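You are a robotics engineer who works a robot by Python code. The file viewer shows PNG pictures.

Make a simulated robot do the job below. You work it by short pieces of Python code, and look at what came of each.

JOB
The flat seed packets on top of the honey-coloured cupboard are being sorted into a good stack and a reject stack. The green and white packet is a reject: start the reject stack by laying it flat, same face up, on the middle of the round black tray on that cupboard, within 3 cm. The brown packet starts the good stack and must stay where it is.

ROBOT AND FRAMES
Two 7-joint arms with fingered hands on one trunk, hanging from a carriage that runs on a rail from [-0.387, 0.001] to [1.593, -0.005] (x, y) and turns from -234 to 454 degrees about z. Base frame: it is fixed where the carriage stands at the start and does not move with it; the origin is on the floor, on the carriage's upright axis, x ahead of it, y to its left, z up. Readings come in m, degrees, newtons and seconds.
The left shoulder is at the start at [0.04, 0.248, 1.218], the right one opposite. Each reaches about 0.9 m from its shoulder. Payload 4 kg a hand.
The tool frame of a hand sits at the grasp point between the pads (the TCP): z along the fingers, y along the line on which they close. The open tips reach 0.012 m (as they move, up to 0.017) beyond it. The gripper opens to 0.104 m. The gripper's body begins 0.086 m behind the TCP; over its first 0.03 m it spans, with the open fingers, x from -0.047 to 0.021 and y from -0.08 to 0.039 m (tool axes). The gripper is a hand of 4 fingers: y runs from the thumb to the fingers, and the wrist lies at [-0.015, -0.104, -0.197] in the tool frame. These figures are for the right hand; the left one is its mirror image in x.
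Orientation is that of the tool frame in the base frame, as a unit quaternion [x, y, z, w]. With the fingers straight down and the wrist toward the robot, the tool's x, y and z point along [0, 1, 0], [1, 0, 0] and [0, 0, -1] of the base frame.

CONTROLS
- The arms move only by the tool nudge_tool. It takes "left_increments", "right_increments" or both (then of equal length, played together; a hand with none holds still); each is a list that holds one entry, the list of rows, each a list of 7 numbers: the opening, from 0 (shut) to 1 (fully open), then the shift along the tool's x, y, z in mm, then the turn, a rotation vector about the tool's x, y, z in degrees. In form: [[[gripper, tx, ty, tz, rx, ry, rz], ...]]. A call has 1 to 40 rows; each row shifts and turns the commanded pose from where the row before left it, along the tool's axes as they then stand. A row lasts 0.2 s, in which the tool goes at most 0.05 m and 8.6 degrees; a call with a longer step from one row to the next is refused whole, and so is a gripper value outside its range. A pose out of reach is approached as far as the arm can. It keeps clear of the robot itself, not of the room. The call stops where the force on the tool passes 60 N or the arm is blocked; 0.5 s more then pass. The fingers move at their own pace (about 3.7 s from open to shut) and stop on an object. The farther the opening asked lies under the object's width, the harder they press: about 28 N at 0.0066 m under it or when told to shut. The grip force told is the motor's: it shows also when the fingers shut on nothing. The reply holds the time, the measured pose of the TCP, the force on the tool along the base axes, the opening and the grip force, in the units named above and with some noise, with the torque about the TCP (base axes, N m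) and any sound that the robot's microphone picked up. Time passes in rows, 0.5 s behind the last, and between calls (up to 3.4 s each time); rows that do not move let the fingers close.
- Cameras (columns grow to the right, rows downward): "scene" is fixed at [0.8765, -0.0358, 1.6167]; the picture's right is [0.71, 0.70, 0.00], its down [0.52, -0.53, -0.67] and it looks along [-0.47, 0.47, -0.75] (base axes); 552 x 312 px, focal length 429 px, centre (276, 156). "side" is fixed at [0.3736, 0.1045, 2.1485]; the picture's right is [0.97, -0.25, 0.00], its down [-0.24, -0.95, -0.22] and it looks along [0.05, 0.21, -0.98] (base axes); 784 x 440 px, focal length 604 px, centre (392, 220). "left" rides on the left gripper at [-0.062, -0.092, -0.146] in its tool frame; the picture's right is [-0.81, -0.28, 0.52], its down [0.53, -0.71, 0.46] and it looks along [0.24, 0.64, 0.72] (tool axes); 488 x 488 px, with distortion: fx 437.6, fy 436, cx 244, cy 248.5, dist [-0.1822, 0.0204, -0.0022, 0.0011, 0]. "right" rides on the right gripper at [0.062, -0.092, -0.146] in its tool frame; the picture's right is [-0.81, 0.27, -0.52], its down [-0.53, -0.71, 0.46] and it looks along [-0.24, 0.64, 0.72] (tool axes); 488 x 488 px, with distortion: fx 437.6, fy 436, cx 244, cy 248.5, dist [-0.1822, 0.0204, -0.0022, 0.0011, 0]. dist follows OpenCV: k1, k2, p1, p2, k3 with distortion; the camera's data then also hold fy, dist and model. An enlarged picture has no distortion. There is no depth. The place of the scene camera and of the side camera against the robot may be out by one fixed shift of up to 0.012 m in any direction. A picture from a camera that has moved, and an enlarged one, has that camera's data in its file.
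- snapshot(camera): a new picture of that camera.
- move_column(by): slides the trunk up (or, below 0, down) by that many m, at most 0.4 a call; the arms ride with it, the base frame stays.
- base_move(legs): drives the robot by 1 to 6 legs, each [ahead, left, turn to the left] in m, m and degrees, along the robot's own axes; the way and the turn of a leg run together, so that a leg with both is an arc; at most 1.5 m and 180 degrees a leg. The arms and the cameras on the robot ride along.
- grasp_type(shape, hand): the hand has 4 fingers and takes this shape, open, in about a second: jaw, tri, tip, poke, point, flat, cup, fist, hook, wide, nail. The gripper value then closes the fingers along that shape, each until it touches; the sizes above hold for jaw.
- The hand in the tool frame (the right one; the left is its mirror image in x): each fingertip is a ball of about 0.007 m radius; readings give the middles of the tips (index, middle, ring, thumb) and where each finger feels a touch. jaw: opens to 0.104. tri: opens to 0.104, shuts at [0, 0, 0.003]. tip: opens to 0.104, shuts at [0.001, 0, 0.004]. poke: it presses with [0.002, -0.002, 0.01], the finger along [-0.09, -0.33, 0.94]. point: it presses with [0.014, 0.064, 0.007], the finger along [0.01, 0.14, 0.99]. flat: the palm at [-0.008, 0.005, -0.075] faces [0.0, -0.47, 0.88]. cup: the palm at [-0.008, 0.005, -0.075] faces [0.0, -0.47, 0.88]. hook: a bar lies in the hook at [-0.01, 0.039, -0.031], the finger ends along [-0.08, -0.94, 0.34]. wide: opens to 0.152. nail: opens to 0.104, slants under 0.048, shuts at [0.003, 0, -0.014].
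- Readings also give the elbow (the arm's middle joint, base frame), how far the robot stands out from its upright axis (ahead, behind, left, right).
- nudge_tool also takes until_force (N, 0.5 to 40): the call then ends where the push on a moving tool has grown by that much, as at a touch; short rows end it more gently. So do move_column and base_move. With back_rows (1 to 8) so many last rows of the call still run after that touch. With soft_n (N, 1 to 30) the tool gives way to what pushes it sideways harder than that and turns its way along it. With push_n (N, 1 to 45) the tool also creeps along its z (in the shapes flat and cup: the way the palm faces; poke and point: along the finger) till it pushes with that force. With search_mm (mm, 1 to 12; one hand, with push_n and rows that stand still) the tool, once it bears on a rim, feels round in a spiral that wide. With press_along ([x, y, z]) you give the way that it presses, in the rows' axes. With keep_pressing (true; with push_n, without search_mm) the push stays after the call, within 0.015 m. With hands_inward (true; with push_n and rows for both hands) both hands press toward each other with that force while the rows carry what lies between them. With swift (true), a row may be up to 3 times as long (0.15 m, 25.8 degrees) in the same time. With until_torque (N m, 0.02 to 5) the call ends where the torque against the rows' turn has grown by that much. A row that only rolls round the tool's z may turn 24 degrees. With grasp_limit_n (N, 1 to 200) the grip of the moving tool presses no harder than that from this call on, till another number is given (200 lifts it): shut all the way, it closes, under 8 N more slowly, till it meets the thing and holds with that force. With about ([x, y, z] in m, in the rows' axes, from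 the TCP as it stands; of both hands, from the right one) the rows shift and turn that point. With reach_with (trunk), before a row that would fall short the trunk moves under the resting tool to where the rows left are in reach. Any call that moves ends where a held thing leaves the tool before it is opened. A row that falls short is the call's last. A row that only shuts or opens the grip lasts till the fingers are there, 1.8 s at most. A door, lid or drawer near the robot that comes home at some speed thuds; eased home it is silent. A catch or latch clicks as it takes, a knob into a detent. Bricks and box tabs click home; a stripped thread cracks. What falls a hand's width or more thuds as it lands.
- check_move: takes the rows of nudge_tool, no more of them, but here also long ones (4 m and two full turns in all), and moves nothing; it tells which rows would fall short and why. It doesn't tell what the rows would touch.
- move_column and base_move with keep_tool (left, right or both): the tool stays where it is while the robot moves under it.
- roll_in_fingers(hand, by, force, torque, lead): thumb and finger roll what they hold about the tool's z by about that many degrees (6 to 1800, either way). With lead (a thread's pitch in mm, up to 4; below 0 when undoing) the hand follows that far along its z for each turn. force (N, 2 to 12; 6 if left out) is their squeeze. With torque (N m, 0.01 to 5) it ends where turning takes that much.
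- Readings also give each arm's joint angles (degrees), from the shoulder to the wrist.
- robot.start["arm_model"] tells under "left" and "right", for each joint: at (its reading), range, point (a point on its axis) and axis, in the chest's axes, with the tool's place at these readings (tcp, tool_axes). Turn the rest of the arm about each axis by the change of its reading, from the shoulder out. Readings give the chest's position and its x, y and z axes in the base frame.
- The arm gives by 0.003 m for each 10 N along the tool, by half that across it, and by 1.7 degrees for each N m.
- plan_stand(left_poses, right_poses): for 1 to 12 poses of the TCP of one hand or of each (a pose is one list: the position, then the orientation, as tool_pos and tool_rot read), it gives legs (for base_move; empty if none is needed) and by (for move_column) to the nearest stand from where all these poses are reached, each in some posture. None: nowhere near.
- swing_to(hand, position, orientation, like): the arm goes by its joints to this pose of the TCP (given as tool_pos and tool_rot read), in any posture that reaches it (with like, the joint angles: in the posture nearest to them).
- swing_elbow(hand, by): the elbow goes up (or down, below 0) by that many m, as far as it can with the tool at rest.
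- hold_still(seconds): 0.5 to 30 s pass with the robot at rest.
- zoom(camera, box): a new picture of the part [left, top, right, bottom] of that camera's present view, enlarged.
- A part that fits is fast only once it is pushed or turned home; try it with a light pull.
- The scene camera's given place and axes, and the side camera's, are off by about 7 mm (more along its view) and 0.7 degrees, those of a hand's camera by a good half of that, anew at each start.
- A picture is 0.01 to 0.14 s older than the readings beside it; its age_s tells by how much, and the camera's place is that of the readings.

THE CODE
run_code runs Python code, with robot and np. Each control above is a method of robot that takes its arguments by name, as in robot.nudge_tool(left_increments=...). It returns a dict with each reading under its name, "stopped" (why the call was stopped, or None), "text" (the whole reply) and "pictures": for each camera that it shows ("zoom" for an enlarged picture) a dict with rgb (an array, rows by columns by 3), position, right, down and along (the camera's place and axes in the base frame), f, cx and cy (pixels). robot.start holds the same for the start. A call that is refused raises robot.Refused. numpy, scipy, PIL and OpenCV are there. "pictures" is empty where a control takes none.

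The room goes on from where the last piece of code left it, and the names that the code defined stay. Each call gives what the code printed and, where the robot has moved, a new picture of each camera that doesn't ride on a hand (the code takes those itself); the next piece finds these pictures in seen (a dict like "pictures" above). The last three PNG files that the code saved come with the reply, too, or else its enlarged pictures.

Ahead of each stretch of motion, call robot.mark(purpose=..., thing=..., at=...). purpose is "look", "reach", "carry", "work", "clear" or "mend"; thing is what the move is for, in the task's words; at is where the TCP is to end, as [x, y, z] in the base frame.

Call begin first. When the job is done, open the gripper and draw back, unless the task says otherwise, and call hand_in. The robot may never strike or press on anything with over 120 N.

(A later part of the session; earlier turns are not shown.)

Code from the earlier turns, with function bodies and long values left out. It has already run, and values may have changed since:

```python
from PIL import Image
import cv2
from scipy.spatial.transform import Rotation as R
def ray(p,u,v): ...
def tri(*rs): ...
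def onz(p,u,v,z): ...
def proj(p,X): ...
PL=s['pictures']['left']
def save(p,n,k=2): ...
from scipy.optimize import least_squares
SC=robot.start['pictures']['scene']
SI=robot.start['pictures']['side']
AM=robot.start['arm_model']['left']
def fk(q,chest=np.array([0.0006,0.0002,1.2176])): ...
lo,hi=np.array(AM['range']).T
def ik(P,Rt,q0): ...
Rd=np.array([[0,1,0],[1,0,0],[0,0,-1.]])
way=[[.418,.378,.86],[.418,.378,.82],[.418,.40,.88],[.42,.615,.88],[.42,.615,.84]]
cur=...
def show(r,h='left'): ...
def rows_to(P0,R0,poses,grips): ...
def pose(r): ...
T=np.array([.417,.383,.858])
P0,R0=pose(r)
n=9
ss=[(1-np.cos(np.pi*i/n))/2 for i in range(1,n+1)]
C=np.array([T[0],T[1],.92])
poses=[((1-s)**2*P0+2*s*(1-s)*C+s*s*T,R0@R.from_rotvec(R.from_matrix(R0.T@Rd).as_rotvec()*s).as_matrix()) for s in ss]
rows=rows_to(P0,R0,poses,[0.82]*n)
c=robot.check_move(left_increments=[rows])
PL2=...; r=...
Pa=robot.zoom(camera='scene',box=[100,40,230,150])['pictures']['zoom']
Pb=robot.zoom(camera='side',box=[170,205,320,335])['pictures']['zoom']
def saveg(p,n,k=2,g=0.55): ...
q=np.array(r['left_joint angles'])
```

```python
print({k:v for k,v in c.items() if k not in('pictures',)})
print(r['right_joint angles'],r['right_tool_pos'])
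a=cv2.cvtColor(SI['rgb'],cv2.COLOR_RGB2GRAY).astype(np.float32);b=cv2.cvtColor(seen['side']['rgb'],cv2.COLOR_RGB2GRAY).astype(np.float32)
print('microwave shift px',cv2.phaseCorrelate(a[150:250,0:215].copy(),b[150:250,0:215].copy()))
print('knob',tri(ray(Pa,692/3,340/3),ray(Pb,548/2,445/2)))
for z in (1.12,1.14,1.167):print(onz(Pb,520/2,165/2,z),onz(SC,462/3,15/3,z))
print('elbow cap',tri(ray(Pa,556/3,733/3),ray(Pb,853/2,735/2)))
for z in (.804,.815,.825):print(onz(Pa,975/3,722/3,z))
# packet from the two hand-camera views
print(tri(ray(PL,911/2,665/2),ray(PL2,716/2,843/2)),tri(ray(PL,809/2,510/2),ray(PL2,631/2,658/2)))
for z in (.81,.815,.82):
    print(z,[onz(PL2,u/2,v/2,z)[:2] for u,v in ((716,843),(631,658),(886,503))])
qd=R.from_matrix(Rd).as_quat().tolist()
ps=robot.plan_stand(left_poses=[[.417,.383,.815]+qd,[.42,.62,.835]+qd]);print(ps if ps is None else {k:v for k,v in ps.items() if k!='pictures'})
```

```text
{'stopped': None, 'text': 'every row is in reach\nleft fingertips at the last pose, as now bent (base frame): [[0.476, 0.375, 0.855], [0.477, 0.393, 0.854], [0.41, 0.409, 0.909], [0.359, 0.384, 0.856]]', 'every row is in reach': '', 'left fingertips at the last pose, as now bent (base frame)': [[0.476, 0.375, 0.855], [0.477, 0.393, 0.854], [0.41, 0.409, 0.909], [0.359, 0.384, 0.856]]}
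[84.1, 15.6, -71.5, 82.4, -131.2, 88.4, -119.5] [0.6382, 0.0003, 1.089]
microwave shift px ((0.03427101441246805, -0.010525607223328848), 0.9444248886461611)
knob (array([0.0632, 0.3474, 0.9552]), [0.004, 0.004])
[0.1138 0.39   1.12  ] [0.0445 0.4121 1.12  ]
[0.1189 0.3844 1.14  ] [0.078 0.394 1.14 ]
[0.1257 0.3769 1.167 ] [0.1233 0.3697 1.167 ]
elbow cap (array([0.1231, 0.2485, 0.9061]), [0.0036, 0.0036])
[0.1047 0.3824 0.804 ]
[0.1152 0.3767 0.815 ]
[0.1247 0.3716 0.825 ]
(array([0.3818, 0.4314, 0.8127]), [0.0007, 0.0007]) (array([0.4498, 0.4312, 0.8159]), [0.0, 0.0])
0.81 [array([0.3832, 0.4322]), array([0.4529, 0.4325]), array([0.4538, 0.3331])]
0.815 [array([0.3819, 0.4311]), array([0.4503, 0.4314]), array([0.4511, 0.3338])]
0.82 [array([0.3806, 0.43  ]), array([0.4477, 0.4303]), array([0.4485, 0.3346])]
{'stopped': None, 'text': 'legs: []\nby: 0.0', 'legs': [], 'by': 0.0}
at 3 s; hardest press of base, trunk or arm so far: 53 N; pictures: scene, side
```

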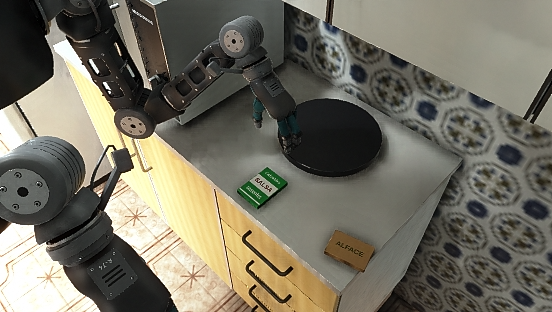

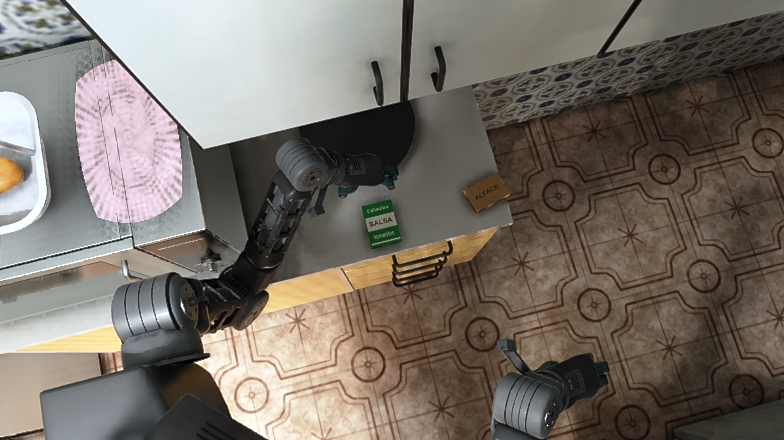

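```python
def Rz(a): return R.from_euler('z',a,degrees=True).as_matrix()
def fkw(q,st):
    s_,th,dz=st
    p,Rm,pts=fk(q,np.zeros(3));o=np.array([s_,0,1.2176+dz]);Q=Rz(th)
    return Q@p+o,Q@Rm,pts@Q.T+o
def dbox(p,l,h): return np.linalg.norm(np.maximum(0,np.maximum(np.array(l)-p,p-np.array(h))),axis=1).min()
def clear(pts):
    S=np.vstack([np.linspace(pts[i],pts[j],25) for i,j in ((1,3),(3,4),(4,5))])
    return min(dbox(S,[-.5,.375,.8],[.122,.8,1.167]),dbox(S,[.035,.345,.91],[.09,.375,.97])),dbox(S,[.15,.483,1.233],[2,.8,2])
def ik_sw(P,Rt,st,sw,q0):
    def f(q):
        p,Rm,pts=fkw(q,st)
        u=pts[5]-pts[1];u/=np.linalg.norm(u)
        dn=np.array([0,0,-1.]);dn-=u*(dn@u);dn/=np.linalg.norm(dn)
        out=np.cross([0,0,1.],u);out/=np.linalg.norm(out)
        e=pts[3]-pts[1]
        k=(np.degrees(np.arctan2(e@out,e@dn))-sw[1]) if sw[0]=='sw' else q[1]-sw[1]
        return np.r_[(p-P)*1000,np.degrees(R.from_matrix(Rt.T@Rm).as_rotvec())*5,k*.2]
    o=least_squares(f,np.clip(q0,lo+.01,hi-.01),bounds=(lo,hi));return o.x,np.linalg.norm(o.fun[:6])
qn=np.array(r['left_joint angles'])
print('now',clear(fkw(qn,(0,0,0))[2]))
for st in ((.15,0,.1),(.3,25,.1),(.35,35,0),(.35,35,.08),(.42,35,.1),(.3,35,.0)):
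    print(st)
    for nm,P,Rt in (('pick',[.417,.383,.815],Rd),('lift',[.417,.42,.865],Rz(8)@Rd),('place0',[.42,.62,.835],Rd),('place35',[.42,.62,.835],Rz(35)@Rd)):
        for sw in (('q2',2.5),('q2',20)):
            q,e=ik_sw(np.array(P),Rt,st,sw,qn);pts=fkw(q,st)[2]
            print('  ',nm,sw,q.round(0),round(e,1),pts[3].round(2),np.round(clear(pts),3))
```

```text
now (np.float64(0.05043988061259632), np.float64(0.11095166857189191))
(0.15, 0, 0.1)
   pick ('q2', 2.5) [-44.   2.  26. 126.  34. -52. -24.] 0.0 [-0.01  0.28  1.07] [0.04  0.227]
   pick ('q2', 20) [-51.  20.  19. 126.  30. -42.  -4.] 0.0 [-0.03  0.37  1.11] [0.    0.189]
   lift ('q2', 2.5) [-43.   2.  32. 132.  33. -59. -16.] 0.0 [-0.01  0.28  1.06] [0.028 0.182]
   lift ('q2', 20) [-53.  20.  27. 132.  31. -48.   4.] 0.0 [-0.03  0.37  1.12] [0.    0.175]
   place0 ('q2', 2.5) [  7.   3.  77.  96.  29. -91. -74.] 0.0 [0.24 0.29 1.  ] [0.133 0.201]
   place0 ('q2', 20) [-27.  20.  51.  96.  60. -66. -49.] 0.0 [0.07 0.38 1.05] [0.    0.176]
   place35 ('q2', 2.5) [-16.   2.  56. 107.  26. -65. -19.] 0.0 [0.12 0.29 1.  ] [0.046 0.201]
   place35 ('q2', 20) [-36.  20.  42. 107.  34. -52.   6.] 0.0 [0.03 0.38 1.06] [0.    0.178]
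(0.3, 25, 0.1)
   pick ('q2', 2.5) [-43.   2.  18. 128.  39. -59. -45.] 0.0 [0.04 0.18 1.06] [0.098 0.236]
   pick ('q2', 20) [-48.  20.  12. 128.  40. -48. -29.] 0.0 [-0.    0.26  1.09] [0.048 0.234]
   lift ('q2', 2.5) [-41.   2.  24. 134.  38. -65. -36.] 0.0 [0.05 0.19 1.05] [0.088 0.182]
   lift ('q2', 20) [-48.  20.  19. 134.  39. -54. -20.] 0.0 [-0.    0.27  1.09] [0.035 0.182]
   place0 ('q2', 2.5) [  3.   2.  53.  97.  35. -92. -74.] 0.0 [0.25 0.29 1.  ] [0.138 0.201]
   place0 ('q2', 20) [-15.  20.  37.  97.  56. -76. -58.] 0.0 [0.13 0.34 1.02] [0.025 0.201]
   place35 ('q2', 2.5) [-12.   2.  42. 108.  28. -68. -31.] 0.0 [0.18 0.25 1.  ] [0.098 0.201]
   place35 ('q2', 20) [-25.  20.  30. 108.  36. -58. -12.] 0.0 [0.09 0.31 1.03] [0.01  0.201]
(0.35, 35, 0)
   pick ('q2', 2.5) [-39.   2.  21. 142.  42. -79. -45.] 0.0 [0.08 0.14 0.95] [0.121 0.236]
   pick ('q2', 20) [-45.  20.  18. 142.  46. -67. -32.] 0.0 [0.01 0.21 0.98] [0.064 0.236]
   lift ('q2', 2.5) [-29.   3.  28. 144.  42. -89. -37.] 8.7 [0.11 0.17 0.92] [0.113 0.183]
   lift ('q2', 20) [-38.  20.  25. 144.  48. -76. -24.] 8.6 [0.04 0.23 0.96] [0.05  0.183]
   place0 ('q2', 2.5) [  12.    2.   48.  106.   31. -108.  -71.] 0.0 [0.29 0.31 0.91] [0.174 0.201]
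   place0 ('q2', 20) [ -4.  20.  35. 106.  53. -94. -55.] 0.0 [0.17 0.33 0.92] [0.061 0.201]
   place35 ('q2', 2.5) [ -2.   2.  40. 118.  25. -88. -33.] 0.0 [0.23 0.26 0.89] [0.137 0.201]
   place35 ('q2', 20) [-14.  20.  31. 118.  37. -77. -16.] 0.0 [0.13 0.3  0.92] [0.044 0.201]
(0.35, 35, 0.08)
   pick ('q2', 2.5) [-40.   2.  17. 130.  41. -67. -52.] 0.0 [0.07 0.14 1.03] [0.122 0.236]
   pick ('q2', 20) [-45.  20.  11. 130.  44. -56. -38.] 0.0 [0.02 0.21 1.06] [0.076 0.236]
   lift ('q2', 2.5) [-36.   2.  22. 136.  40. -74. -42.] 0.0 [0.09 0.15 1.02] [0.113 0.182]
   lift ('q2', 20) [-43.  20.  18. 136.  43. -62. -28.] 0.0 [0.02 0.22 1.06] [0.064 0.182]
   place0 ('q2', 2.5) [  7.   2.  47.  97.  34. -96. -76.] 0.0 [0.27 0.29 0.98] [0.156 0.201]
   place0 ('q2', 20) [ -8.  20.  31.  97.  54. -82. -61.] 0.0 [0.16 0.32 1.  ] [0.053 0.201]
   place35 ('q2', 2.5) [ -7.   2.  37. 109.  27. -74. -35.] 0.0 [0.21 0.24 0.97] [0.124 0.201]
   place35 ('q2', 20) [-18.  20.  26. 109.  36. -64. -18.] 0.0 [0.12 0.29 1.  ] [0.04  0.201]
(0.42, 35, 0.1)
   pick ('q2', 2.5) [-49.   2.  24. 128.  52. -62. -62.] 0.0 [0.11 0.12 1.08] [0.137 0.236]
   pick ('q2', 20) [-56.  20.  18. 128.  55. -48. -50.] 0.0 [0.05 0.19 1.12] [0.093 0.236]
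   lift ('q2', 2.5) [-46.   2.  30. 134.  51. -68. -51.] 0.0 [0.12 0.13 1.08] [0.128 0.182]
   lift ('q2', 20) [-56.  20.  26. 134.  55. -53. -39.] 0.0 [0.05 0.19 1.13] [0.081 0.182]
   place0 ('q2', 2.5) [  5.   2.  56.  96.  35. -99. -85.] 0.0 [0.32 0.28 1.  ] [0.194 0.201]
   place0 ('q2', 20) [-14.  20.  38.  96.  59. -82. -69.] 0.0 [0.2  0.3  1.02] [0.09  0.201]
   place35 ('q2', 2.5) [-12.   2.  45. 108.  35. -73. -43.] 0.0 [0.25 0.23 1.  ] [0.154 0.201]
   place35 ('q2', 20) [-26.  20.  33. 108.  45. -60. -26.] 0.0 [0.15 0.27 1.04] [0.069 0.201]
(0.3, 35, 0.0)
   pick ('q2', 2.5) [-31.   2.  14. 139.  34. -81. -40.] 0.0 [0.06 0.16 0.92] [0.111 0.236]
   pick ('q2', 20) [-34.  20.   9. 139.  39. -71. -26.] 0.0 [0.   0.24 0.95] [0.048 0.236]
   lift ('q2', 2.5) [-23.   2.  19. 143.  33. -90. -32.] 0.0 [0.09 0.19 0.91] [0.104 0.182]
   lift ('q2', 20) [-29.  20.  16. 143.  39. -80. -18.] 0.0 [0.03 0.26 0.94] [0.037 0.182]
   place0 ('q2', 2.5) [  14.    2.   41.  104.   30. -104.  -66.] 0.0 [0.25 0.31 0.91] [0.14  0.201]
   place0 ('q2', 20) [  1.  20.  29. 104.  49. -91. -51.] 0.0 [0.15 0.35 0.92] [0.034 0.201]
   place35 ('q2', 2.5) [  2.   3.  33. 115.  20. -86. -28.] 0.0 [0.2  0.27 0.9 ] [0.113 0.201]
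   place35 ('q2', 20) [ -8.  20.  24. 115.  31. -78. -12.] 0.0 [0.11 0.32 0.92] [0.023 0.201]
at 3 s; hardest press of base, trunk or arm so far: 53 N; pictures: none, as the robot has not moved
```

```python
for st in ((.42,33,.08),(.47,33,.08),(.52,33,.1)):
    print(st)
    for nm,P,Rt in (('pre',[.417,.383,.86],Rd),('pick',[.417,.383,.815],Rd),('mid',[.418,.5,.865],Rd),('mid2',[.418,.56,.865],Rd),('place0',[.42,.62,.835],Rd),('up',[.42,.60,.9],Rd)):
        out=[]
        for sw in (('q2',-15),('q2',2.5),('q2',15),('q2',28)):
            q,e=ik_sw(np.array(P),Rt,st,sw,qn);pts=fkw(q,st)[2]
            out.append((q[[0,3,5]].round(0).tolist(),round(float(e),1),np.round(clear(pts),2).tolist()))
        print('  ',nm,*out)
PR=robot.snapshot(camera='right')['pictures']['right'];save(PR,'r.png',2)
for u,v in ((408,297),(808,203),(1200,107),(1560,30)):print(onz(SI,u/2,v/2,1.233))
for u,v in ((860,8),(985,70),(1580,362),(1650,395)):print(onz(SC,u/3,v/3,1.233))
```

```text
(0.42, 33, 0.08)
   pre ([-42.0, 139.0, -83.0], 0.0, [0.17, 0.2]) ([-54.0, 139.0, -67.0], 0.0, [0.13, 0.2]) ([-61.0, 139.0, -56.0], 0.0, [0.1, 0.2]) ([-66.0, 139.0, -47.0], 0.1, [0.07, 0.2])
   pick ([-42.0, 132.0, -77.0], 0.0, [0.17, 0.24]) ([-52.0, 132.0, -62.0], 0.0, [0.13, 0.24]) ([-58.0, 132.0, -52.0], 0.0, [0.1, 0.24]) ([-64.0, 132.0, -41.0], 0.0, [0.07, 0.23])
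   mid ([-5.0, 125.0, -108.0], 0.0, [0.19, 0.17]) ([-27.0, 125.0, -89.0], 0.0, [0.12, 0.17]) ([-38.0, 125.0, -76.0], 0.0, [0.07, 0.17]) ([-49.0, 125.0, -62.0], 0.0, [0.02, 0.17])
   mid2 ([15.0, 115.0, -115.0], 0.0, [0.19, 0.17]) ([-12.0, 115.0, -99.0], 0.0, [0.15, 0.17]) ([-25.0, 115.0, -85.0], 0.0, [0.08, 0.17]) ([-37.0, 115.0, -71.0], 0.0, [0.03, 0.17])
   place0 ([39.0, 100.0, -111.0], 0.1, [0.19, 0.2]) ([5.0, 99.0, -103.0], 0.0, [0.19, 0.2]) ([-12.0, 99.0, -89.0], 0.0, [0.12, 0.2]) ([-24.0, 99.0, -75.0], 0.0, [0.05, 0.2])
   up ([10.0, 111.0, -115.0], 0.2, [0.19, 0.14]) ([4.0, 111.0, -111.0], 0.0, [0.19, 0.14]) ([-13.0, 111.0, -97.0], 0.0, [0.11, 0.14]) ([-27.0, 111.0, -82.0], 0.0, [0.04, 0.14])
(0.47, 33, 0.08)
   pre ([-47.0, 138.0, -83.0], 0.0, [0.18, 0.2]) ([-62.0, 138.0, -64.0], 0.0, [0.14, 0.2]) ([-66.0, 138.0, -57.0], 0.1, [0.13, 0.2]) ([-66.0, 138.0, -57.0], 0.4, [0.13, 0.2])
   pick ([-46.0, 131.0, -78.0], 0.0, [0.18, 0.24]) ([-59.0, 131.0, -60.0], 0.0, [0.14, 0.24]) ([-66.0, 131.0, -48.0], 0.0, [0.11, 0.24]) ([-66.0, 131.0, -48.0], 0.3, [0.11, 0.24])
   mid ([-2.0, 124.0, -114.0], 0.0, [0.19, 0.17]) ([-32.0, 124.0, -90.0], 0.0, [0.14, 0.17]) ([-45.0, 124.0, -74.0], 0.0, [0.09, 0.17]) ([-58.0, 124.0, -58.0], 0.0, [0.04, 0.16])
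   mid2 ([5.0, 114.0, -115.0], 0.1, [0.19, 0.17]) ([-13.0, 114.0, -102.0], 0.0, [0.18, 0.17]) ([-30.0, 114.0, -86.0], 0.0, [0.1, 0.17]) ([-44.0, 114.0, -69.0], 0.0, [0.04, 0.17])
   place0 ([28.0, 99.0, -115.0], 0.2, [0.19, 0.2]) ([7.0, 99.0, -108.0], 0.0, [0.19, 0.2]) ([-14.0, 99.0, -92.0], 0.0, [0.15, 0.2]) ([-29.0, 99.0, -76.0], 0.0, [0.07, 0.2])
   up ([3.0, 110.0, -115.0], 0.2, [0.19, 0.14]) ([3.0, 110.0, -115.0], 0.0, [0.19, 0.14]) ([-16.0, 110.0, -99.0], 0.0, [0.14, 0.14]) ([-34.0, 110.0, -81.0], 0.0, [0.06, 0.14])
(0.52, 33, 0.1)
   pre ([-50.0, 133.0, -81.0], 0.0, [0.18, 0.2]) ([-66.0, 133.0, -62.0], 0.0, [0.15, 0.2]) ([-66.0, 133.0, -62.0], 0.2, [0.15, 0.2]) ([-66.0, 133.0, -62.0], 0.4, [0.15, 0.2])
   pick ([-48.0, 126.0, -78.0], 0.0, [0.18, 0.24]) ([-63.0, 126.0, -58.0], 0.0, [0.16, 0.24]) ([-66.0, 126.0, -53.0], 0.1, [0.15, 0.24]) ([-66.0, 126.0, -53.0], 0.4, [0.15, 0.24])
   mid ([-3.0, 119.0, -115.0], 0.0, [0.19, 0.17]) ([-36.0, 119.0, -88.0], 0.0, [0.16, 0.17]) ([-51.0, 119.0, -71.0], 0.0, [0.11, 0.17]) ([-65.0, 119.0, -54.0], 0.0, [0.06, 0.15])
   mid2 ([2.0, 109.0, -115.0], 0.1, [0.19, 0.17]) ([-14.0, 109.0, -103.0], 0.0, [0.19, 0.17]) ([-35.0, 109.0, -84.0], 0.0, [0.12, 0.17]) ([-51.0, 109.0, -66.0], 0.0, [0.07, 0.16])
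   place0 ([23.0, 94.0, -115.0], 0.2, [0.19, 0.2]) ([18.0, 94.0, -114.0], 0.0, [0.19, 0.2]) ([-16.0, 94.0, -93.0], 0.0, [0.18, 0.2]) ([-34.0, 94.0, -75.0], 0.0, [0.1, 0.19])
   up ([0.0, 106.0, -115.0], 0.2, [0.19, 0.14]) ([0.0, 106.0, -115.0], 0.0, [0.19, 0.14]) ([-20.0, 106.0, -98.0], 0.0, [0.16, 0.14]) ([-40.0, 106.0, -78.0], 0.0, [0.08, 0.14])
[0.1637 0.4889 1.233 ]
[0.4926 0.4865 1.233 ]
[0.8278 0.4874 1.233 ]
[1.1428 0.4786 1.233 ]
[0.3936 0.4794 1.233 ]
[0.4895 0.4792 1.233 ]
[0.8233 0.4802 1.233 ]
[0.8529 0.4811 1.233 ]
at 3 s; hardest press of base, trunk or arm so far: 53 N; pictures: r.png
```

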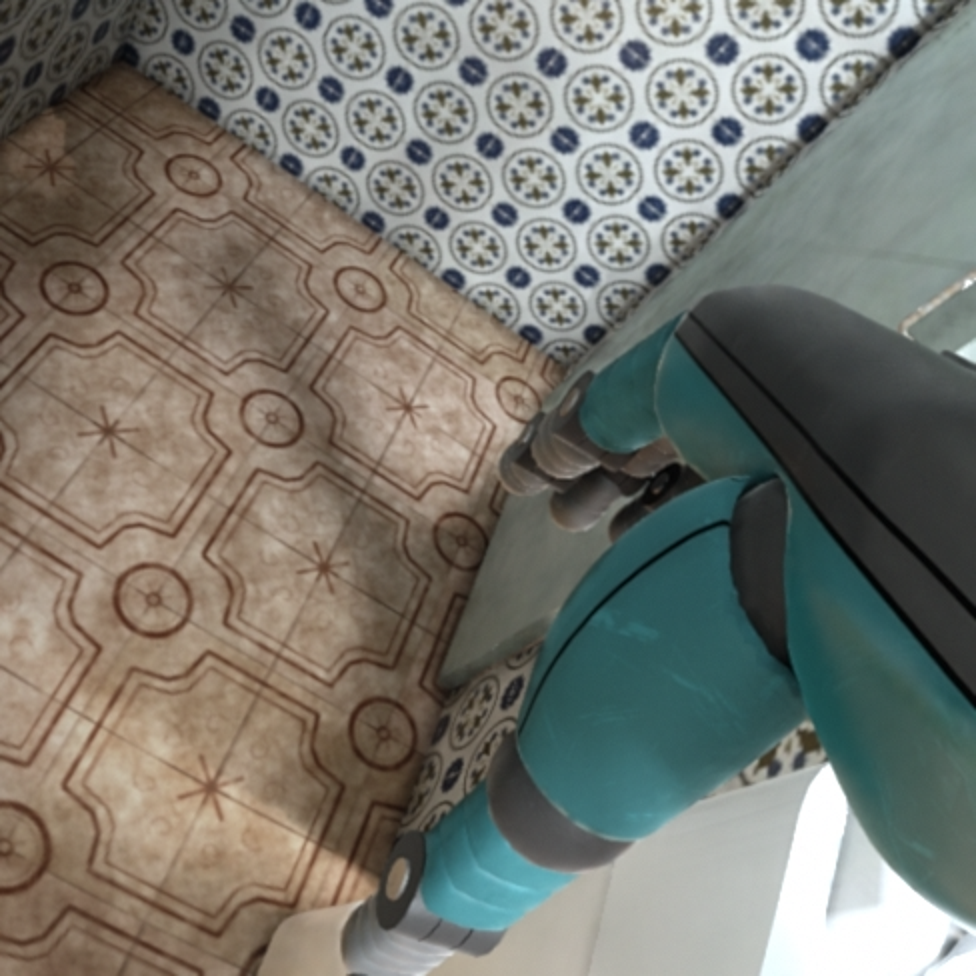

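```python
robot.mark(purpose='mend',thing='green and white packet (forearm clear of the microwave)',at=[.57,.586,.93])
r=robot.base_move(legs=[[.25,0,0],[.22,0,33]]);show(r);print(r['right_tool_pos'],r['right_elbow'])
PL3=robot.snapshot(camera='left')['pictures']['left'];save(PL3,'l.png',2)
```

```text
stopped None t 11.0
time: 11.0
left_tool_pos: [0.5678, 0.5841, 0.9307]
left_tool_rot: [0.48, 0.877, 0.0, 0.005]
left_ft_force: [0.0, -0.2, -0.6]
left_ft_torque: [0.02, -0.02, 0.0]
left_finger_gap: 0.0846
left_grip_force: 0.1
left_shape: tri
left_fingertips: [[-0.0089, 0.0488, 0.0032], [0.0074, 0.05, 0.0042], [0.025, -0.007, -0.0549], [0.0001, -0.0496, 0.0035]]
left_joint angles: [4.9, 2.5, 38.3, 130.1, 22.2, -104.1, -27.0]
left_elbow: [0.3827, 0.2862, 0.898]
trunk travel left (down, up): [-0.34, 0.423]
robot x, y, heading: [0.4602, -0.0026, 32.5]
stands out: [0.713, 0.094, 0.503, 0.383]
chest position: [0.4614, -0.0009, 1.2175]
chest axes: [[0.8416, 0.5401, 0.0002], [-0.5401, 0.8416, 0.0], [-0.0002, -0.0001, 1.0]]
hardest press of base, trunk or arm so far: 53 N
stops so far: 1
[0.9966, 0.3431, 1.0883] [0.9286, -0.0639, 1.196]
at 11 s; hardest press of base, trunk or arm so far: 53 N; pictures: scene, side, l.png
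```

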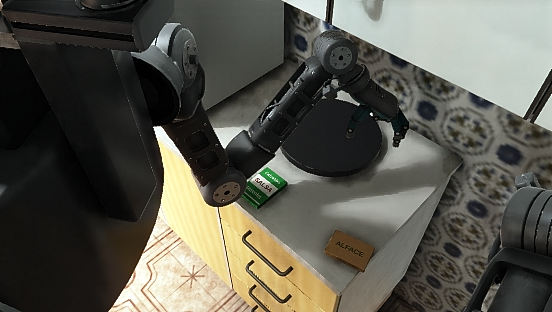

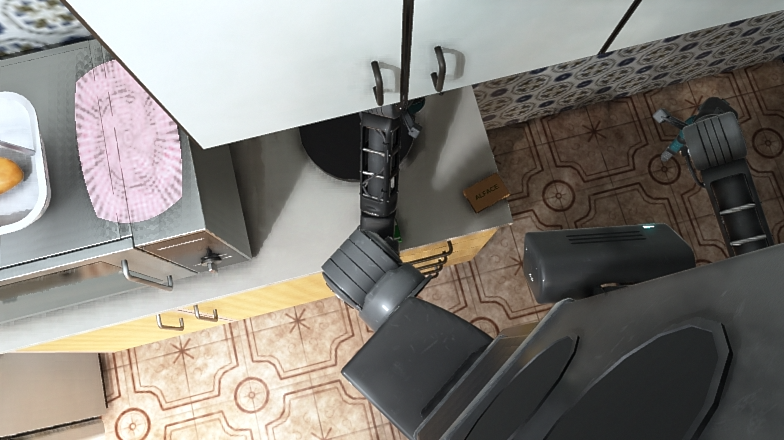

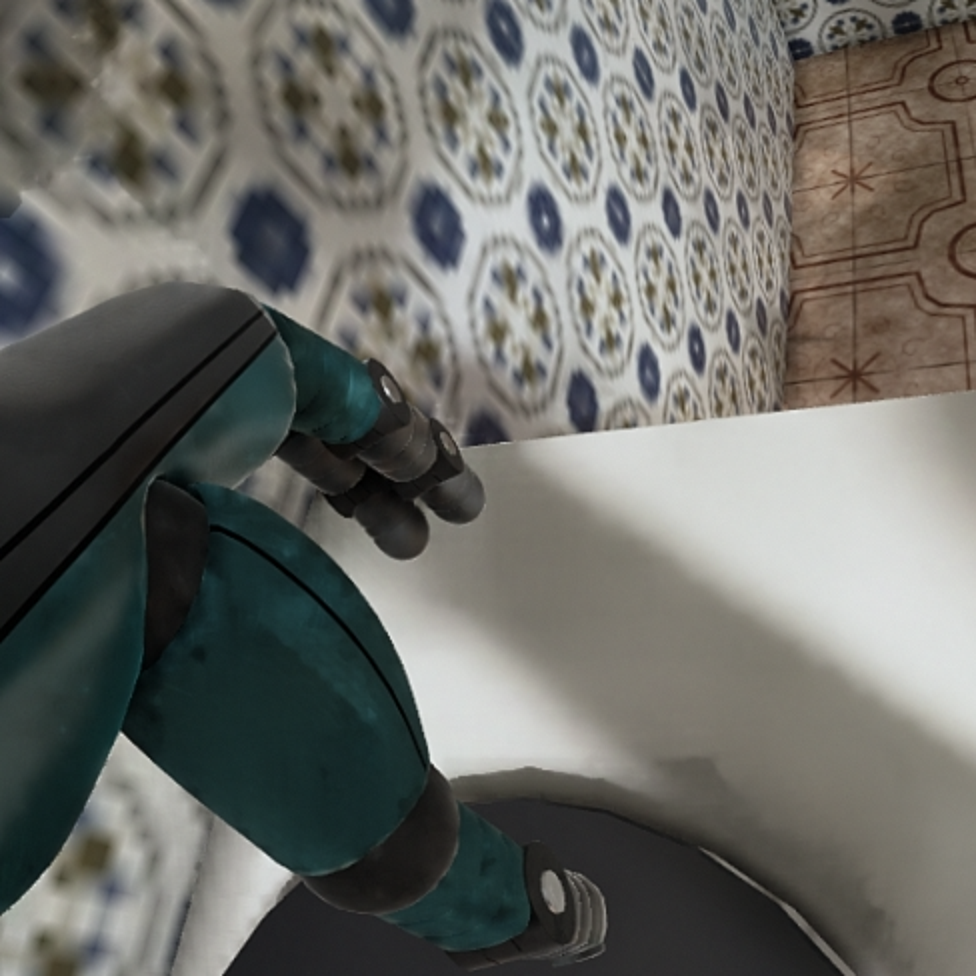

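```python
robot.mark(purpose='mend',thing='green and white packet (room for the elbow)',at=r['left_tool_pos'])
r=robot.move_column(by=.09,keep_tool='left');show(r)
def stand(r): return (r['robot x, y, heading'][0],r['robot x, y, heading'][2],r['chest position'][2]-1.2176)
def swivel(r):
    pts=fkw(np.array(r['left_joint angles']),stand(r))[2]
    u=pts[5]-pts[1];u/=np.linalg.norm(u)
    dn=np.array([0,0,-1.]);dn-=u*(dn@u);dn/=np.linalg.norm(dn)
    out=np.cross([0,0,1.],u);out/=np.linalg.norm(out);e=pts[3]-pts[1]
    return round(np.degrees(np.arctan2(e@out,e@dn)),1),np.round(clear(pts),3)
print(swivel(robot.start),swivel(r))
T=np.array([.4162,.383,.852])
P0,R0=pose(r);n=12
ss=[(1-np.cos(np.pi*i/n))/2 for i in range(1,n+1)]
C=np.array([T[0]+.02,T[1]+.02,.89])
poses=[((1-s)**2*P0+2*s*(1-s)*C+s*s*T,R0@R.from_rotvec(R.from_matrix(R0.T@Rd).as_rotvec()*s).as_matrix()) for s in ss]
rows=rows_to(P0,R0,poses,[0.82]*n)
print(robot.check_move(left_increments=[rows])['text'],np.linalg.norm(np.array(rows)[:,1:4],axis=1).max())
for sw in (('sw',0),('sw',30),('q2',2.5),('q2',15),('q2',28)):
    q=np.array(r['left_joint angles']);o=[]
    for P,Rt in poses:
        q,e=ik_sw(P,Rt,stand(r),sw,q);o.append(min(clear(fkw(q,stand(r))[2])))
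    print(sw,np.round(o,2),q.round(0))
```

```text
stopped None t 13.1
time: 13.1
left_tool_pos: [0.5677, 0.5815, 0.9298]
left_tool_rot: [0.48, 0.877, 0.0, 0.005]
left_ft_force: [0.0, 0.3, 0.4]
left_ft_torque: [-0.01, 0.0, -0.01]
left_finger_gap: 0.0846
left_grip_force: 0.0
left_shape: tri
left_fingertips: [[-0.0089, 0.0488, 0.0032], [0.0074, 0.05, 0.0042], [0.025, -0.007, -0.0549], [0.0001, -0.0496, 0.0035]]
left_joint angles: [-2.7, -3.2, 38.4, 123.3, 21.8, -89.0, -33.1]
left_elbow: [0.3674, 0.2347, 0.9844]
trunk travel left (down, up): [-0.43, 0.333]
robot x, y, heading: [0.4605, -0.0026, 32.5]
stands out: [0.713, 0.094, 0.504, 0.383]
chest position: [0.4625, -0.0012, 1.3076]
chest axes: [[0.8414, 0.5405, 0.0], [-0.5405, 0.8414, 0.0], [0.0, 0.0, 1.0]]
hardest press of base, trunk or arm so far: 53 N
stops so far: 1
(np.float64(-10.2), array([0.063, 0.077])) (np.float64(-1.0), array([0.277, 0.107]))
every row is in reach
left fingertips at the last pose, as now bent (base frame): [[0.465, 0.375, 0.848], [0.466, 0.392, 0.848], [0.409, 0.409, 0.907], [0.366, 0.384, 0.85]] 40.10651768747726
('sw', 0) [0.11 0.11 0.12 0.13 0.14 0.16 0.17 0.18 0.19 0.19 0.19 0.19] [-38. -23.  48. 136.  51. -89. -81.]
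('sw', 30) [0.11 0.11 0.12 0.13 0.14 0.16 0.17 0.18 0.19 0.18 0.18 0.18] [-40. -21.  47. 136.  53. -87. -80.]
('q2', 2.5) [0.11 0.11 0.12 0.13 0.14 0.16 0.15 0.14 0.14 0.14 0.14 0.14] [-60.   2.  33. 136.  63. -62. -64.]
('q2', 15) [0.11 0.11 0.12 0.13 0.12 0.11 0.11 0.11 0.12 0.12 0.12 0.12] [-66.  12.  31. 136.  65. -53. -59.]
('q2', 28) [0.09 0.09 0.08 0.07 0.07 0.07 0.09 0.11 0.12 0.12 0.12 0.12] [-66.  12.  31. 136.  65. -53. -59.]
at 13 s; hardest press of base, trunk or arm so far: 53 N; pictures: scene, side
```

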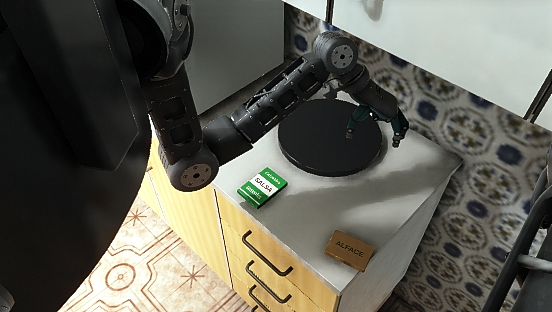

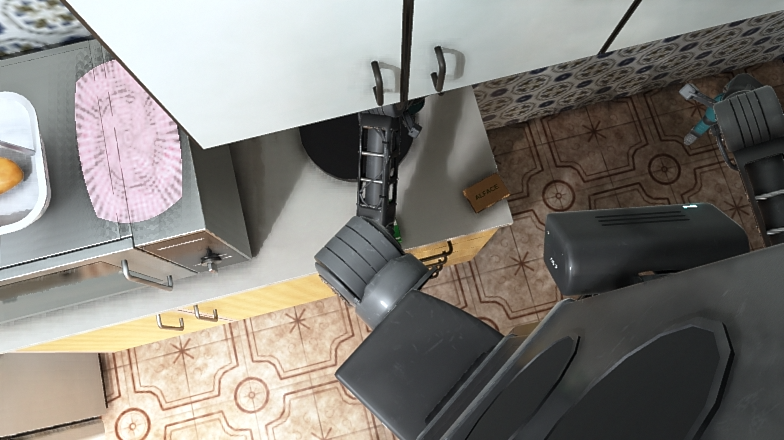

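```python
robot.mark(purpose='reach',thing='green and white packet',at=T.tolist())
r=robot.nudge_tool(left_increments=[rows]);show(r);print(swivel(r))
PL4=robot.snapshot(camera='left')['pictures']['left'];save(PL4,'l.png',2)
P5=robot.zoom(camera='scene',box=[200,130,330,225])['pictures']['zoom'];save(P5,'z5.png',2)
```

```text
stopped None t 15.7
time: 15.7
left_tool_pos: [0.4168, 0.3847, 0.8515]
left_tool_rot: [0.706, 0.708, 0.002, -0.001]
left_ft_force: [-1.0, 0.4, 0.6]
left_ft_torque: [-0.02, 0.03, 0.02]
left_finger_gap: 0.0846
left_grip_force: 0.0
left_shape: tri
left_fingertips: [[-0.0089, 0.0488, 0.0032], [0.0074, 0.05, 0.0042], [0.025, -0.007, -0.0549], [0.0001, -0.0496, 0.0035]]
left_joint angles: [-64.5, 10.2, 31.2, 135.4, 65.3, -54.7, -59.9]
left_elbow: [0.0883, 0.1413, 1.1474]
left joints allow a turn about the tool's z of: [200.0, -30.0]
trunk travel left (down, up): [-0.43, 0.333]
robot x, y, heading: [0.4606, -0.0026, 32.5]
stands out: [0.713, 0.302, 0.48, 0.383]
chest position: [0.4625, -0.0015, 1.3084]
chest axes: [[0.8414, 0.5405, 0.0], [-0.5405, 0.8414, 0.0001], [0.0, -0.0001, 1.0]]
hardest press of base, trunk or arm so far: 53 N
stops so far: 1
(np.float64(71.3), array([0.119, 0.202]))
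at 16 s; hardest press of base, trunk or arm so far: 53 N; pictures: scene, side, l.png, z5.png
```

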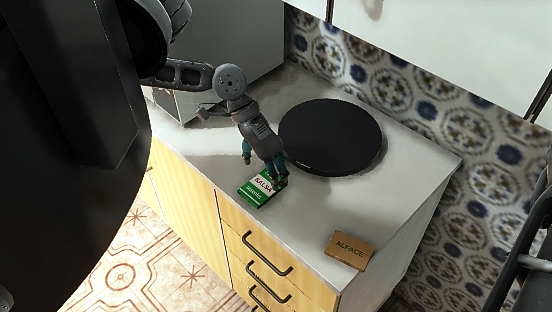

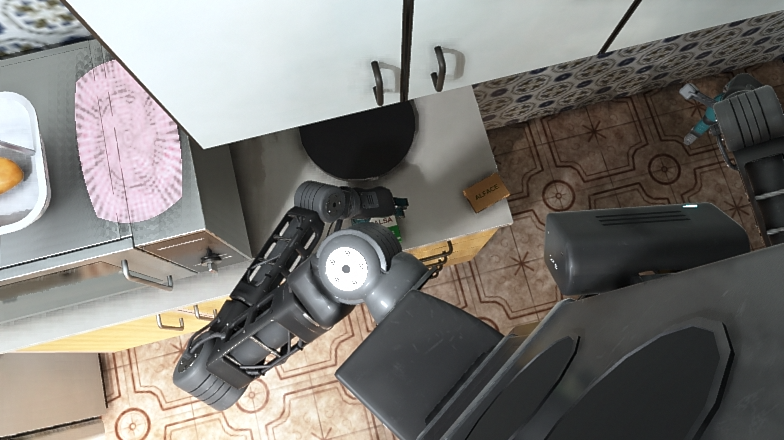

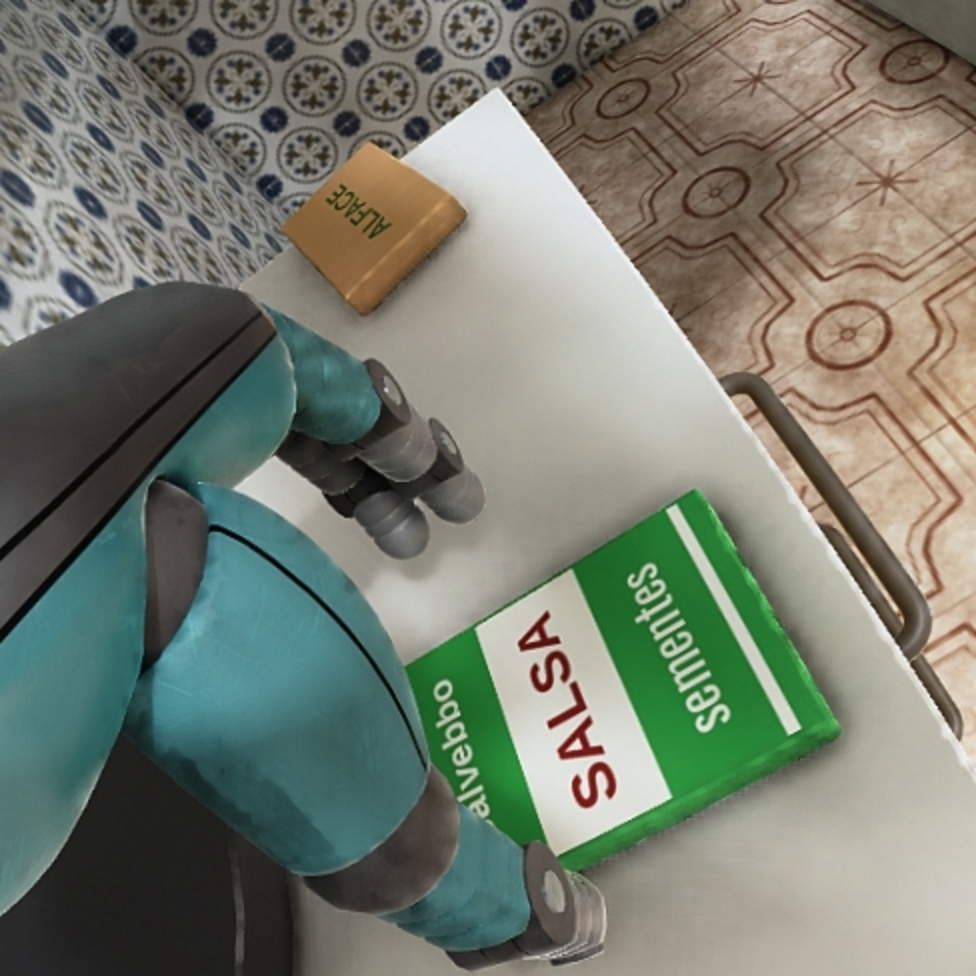

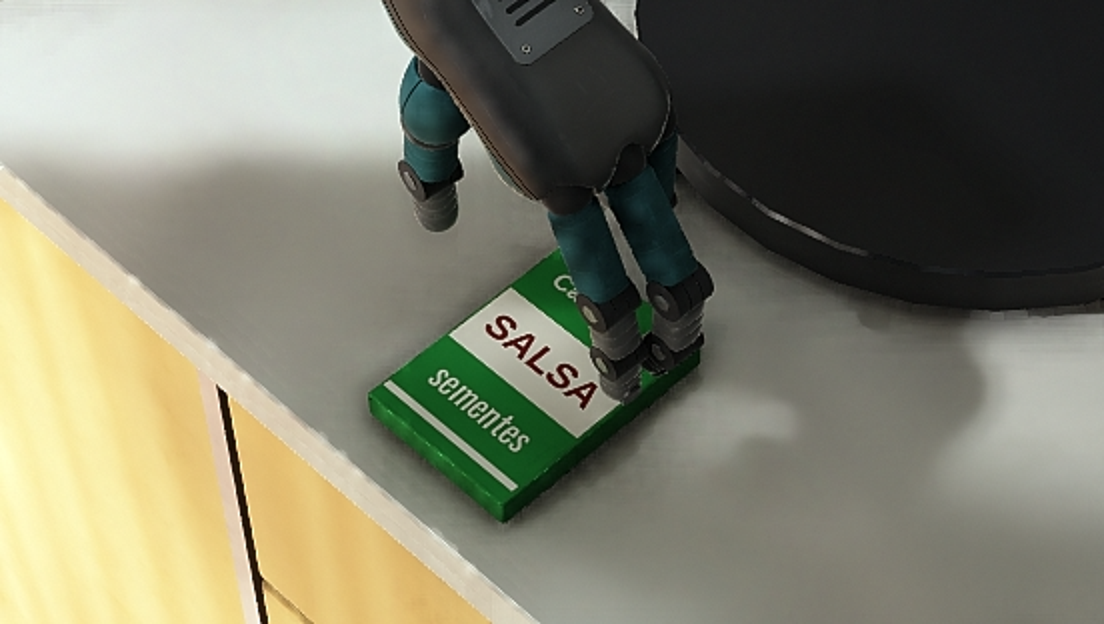

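```python
m=[((886,503),(697,489)),((787,567),(572,569)),((892,738),(670,797)),((708,616),(475,626)),((800,788),(556,856))]
for a,b in m: print(tri(ray(PL2,a[0]/2,a[1]/2),ray(PL4,b[0]/2,b[1]/2)),onz(PL4,b[0]/2,b[1]/2,.814))
print(onz(PL4,836/2,722/2,.814))
P0,R0=pose(r)
for t in r['left_fingertips']:
    X=P0+R0@np.array(t);print(X,proj(PL4,X)*2,proj(P5,X)*2)
```

```text
(array([0.4556, 0.3323, 0.808 ]), [0.0008, 0.0008]) [0.4522 0.3315 0.814 ]
(array([0.454 , 0.3711, 0.8092]), [0.0009, 0.0009]) [0.4515 0.3695 0.814 ]
(array([0.3875, 0.3712, 0.8078]), [0.0007, 0.0007]) [0.3861 0.3695 0.814 ]
(array([0.4522, 0.4017, 0.8121]), [0.0012, 0.0012]) [0.4521 0.4005 0.814 ]
(array([0.3875, 0.4023, 0.8073]), [0.0005, 0.0005]) [0.3857 0.3994 0.814 ]
[0.3835 0.3306 0.814 ]
[0.4656 0.376  0.8483] [466.6418 482.3725] [616.1407 400.4425]
[0.4668 0.3923 0.8474] [414.838  515.8814] [651.9218 376.9993]
[0.4097 0.4094 0.9065] [204.1863 661.3999] [568.3983 148.7556]
[0.3672 0.3847 0.8479] [569.235  891.9858] [438.7119 233.1709]
at 16 s; hardest press of base, trunk or arm so far: 53 N; pictures: none, as the robot has not moved
```

```python
G=np.array([.4195,.3805])
robot.mark(purpose='reach',thing='green and white packet',at=[G[0],G[1],.813])
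P0,R0=pose(r)
zs=list(np.linspace(P0[2],.822,7)[1:])+list(np.arange(.820,.8045,-.0015))
poses=[]
for i,z in enumerate(zs):
    s_=min(1,(i+1)/4)
    poses.append((np.r_[P0[:2]+(G-P0[:2])*s_,z],R0@R.from_rotvec(R.from_matrix(R0.T@Rd).as_rotvec()*s_).as_matrix()))
rows=rows_to(P0,R0,poses,[0.82]*len(poses))
r=robot.nudge_tool(left_increments=[rows],until_force=2.5);show(r);print(swivel(r))
PL5=robot.snapshot(camera='left')['pictures']['left'];save(PL5,'l.png',2)
P6=robot.zoom(camera='scene',box=[220,150,310,215])['pictures']['zoom'];save(P6,'z5.png',2)
```

```text
stopped stopped in row 15 (left hand): the force on the tool changed by as much as was asked; the commanded pose now lies on the row's line, as far along as the tool got t 19.3
time: 19.3
left_tool_pos: [0.419, 0.3799, 0.8127]
left_tool_rot: [0.709, 0.705, -0.003, 0.001]
left_ft_force: [-0.5, 0.2, 0.9]
left_ft_torque: [0.03, -0.02, 0.06]
left_finger_gap: 0.0846
left_grip_force: 0.1
left_shape: tri
left_fingertips: [[-0.0089, 0.0488, 0.0032], [0.0089, 0.0503, 0.0041], [0.025, -0.007, -0.0549], [0.0001, -0.0496, 0.0035]]
left_touch: [-, [0.0124, 0.0514, 0.0124], -, -]
left_joint angles: [-61.8, 10.6, 26.8, 129.5, 63.5, -51.8, -62.7]
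left_elbow: [0.0967, 0.1454, 1.1317]
left joints allow a turn about the tool's z of: [200.0, -30.0]
trunk travel left (down, up): [-0.43, 0.333]
robot x, y, heading: [0.4606, -0.0026, 32.5]
stands out: [0.713, 0.294, 0.476, 0.383]
chest position: [0.4626, -0.0016, 1.3084]
chest axes: [[0.8414, 0.5405, 0.0], [-0.5405, 0.8414, 0.0], [0.0, 0.0, 1.0]]
hardest press of base, trunk or arm so far: 53 N
stops so far: 1
stopped in row 15 (left hand): the force on the tool changed by as much as was asked; the commanded pose now lies on the row's line, as far along as the tool got
(np.float64(71.0), array([0.123, 0.238]))
at 19 s; hardest press of base, trunk or arm so far: 53 N; pictures: scene, side, l.png, z5.png
```

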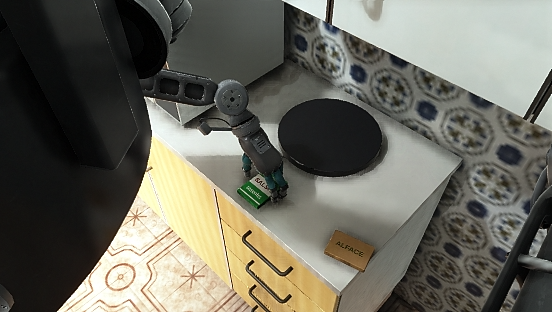

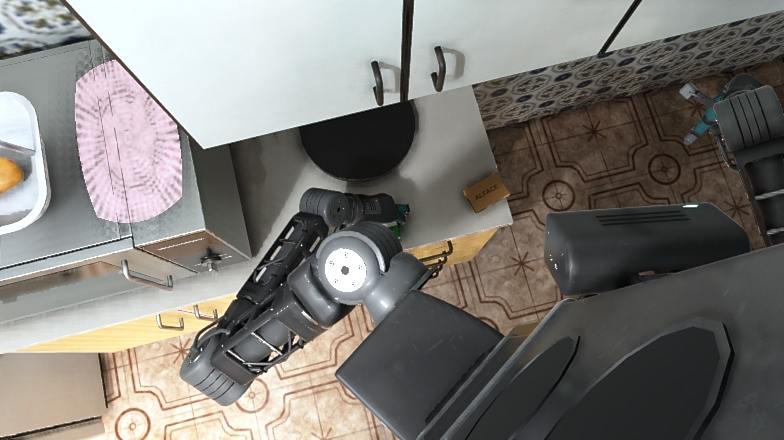

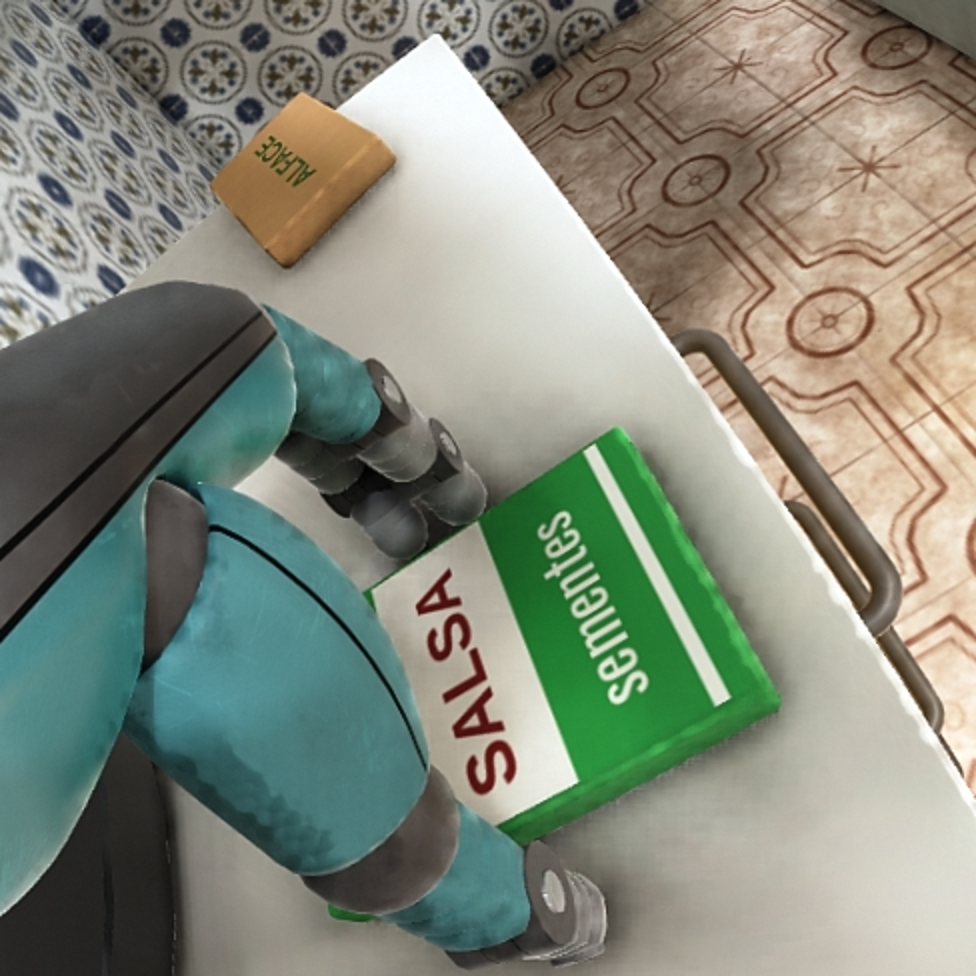

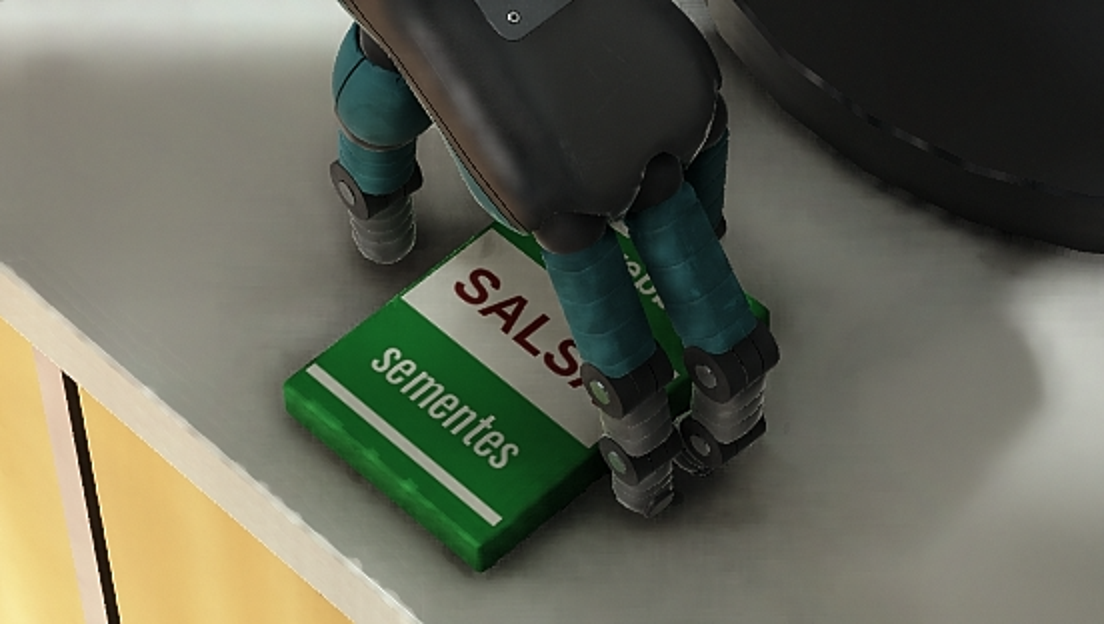

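```python
robot.mark(purpose='reach',thing='green and white packet',at=[.419,.380,.813])
r=robot.nudge_tool(left_increments=[[[0.5,0,0,-0.4,0,0,0]]+[[0.5,0,0,0,0,0,0]]*4],grasp_limit_n=10);show(r)
PL5=robot.snapshot(camera='left')['pictures']['left'];save(PL5,'l.png',2)
P6=robot.zoom(camera='scene',box=[220,150,310,215])['pictures']['zoom'];save(P6,'z5.png',2)
```

```text
stopped None t 21.1
time: 21.1
left_tool_pos: [0.418, 0.3798, 0.8135]
left_tool_rot: [0.709, 0.705, -0.003, -0.001]
left_ft_force: [0.0, 0.7, 0.4]
left_mean force: [0.06, 0.18, -0.17]
left_ft_torque: [0.0, 0.01, -0.02]
left_finger_gap: 0.0643
left_grip_force: 9.9
left_shape: tri
left_fingertips: [[-0.0077, 0.0397, 0.004], [0.0089, 0.0396, 0.0041], [0.0258, -0.0053, -0.0646], [-0.0003, -0.0387, 0.0034]]
left_touch: [[-0.0079, 0.0346, 0.0033], [0.0091, 0.0347, 0.0038], -, [0.0002, -0.0348, 0.0026]]
left_joint angles: [-61.8, 10.6, 26.9, 129.7, 63.3, -51.9, -62.5]
left_elbow: [0.0978, 0.1465, 1.1341]
left joints allow a turn about the tool's z of: [200.0, -30.0]
trunk travel left (down, up): [-0.43, 0.333]
robot x, y, heading: [0.4606, -0.0026, 32.5]
stands out: [0.713, 0.294, 0.476, 0.383]
chest position: [0.4626, -0.0016, 1.3084]
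chest axes: [[0.8414, 0.5405, 0.0], [-0.5405, 0.8414, 0.0], [0.0, 0.0, 1.0]]
hardest press of base, trunk or arm so far: 53 N
stops so far: 1
at 21 s; hardest press of base, trunk or arm so far: 53 N; pictures: scene, side, l.png, z5.png
```

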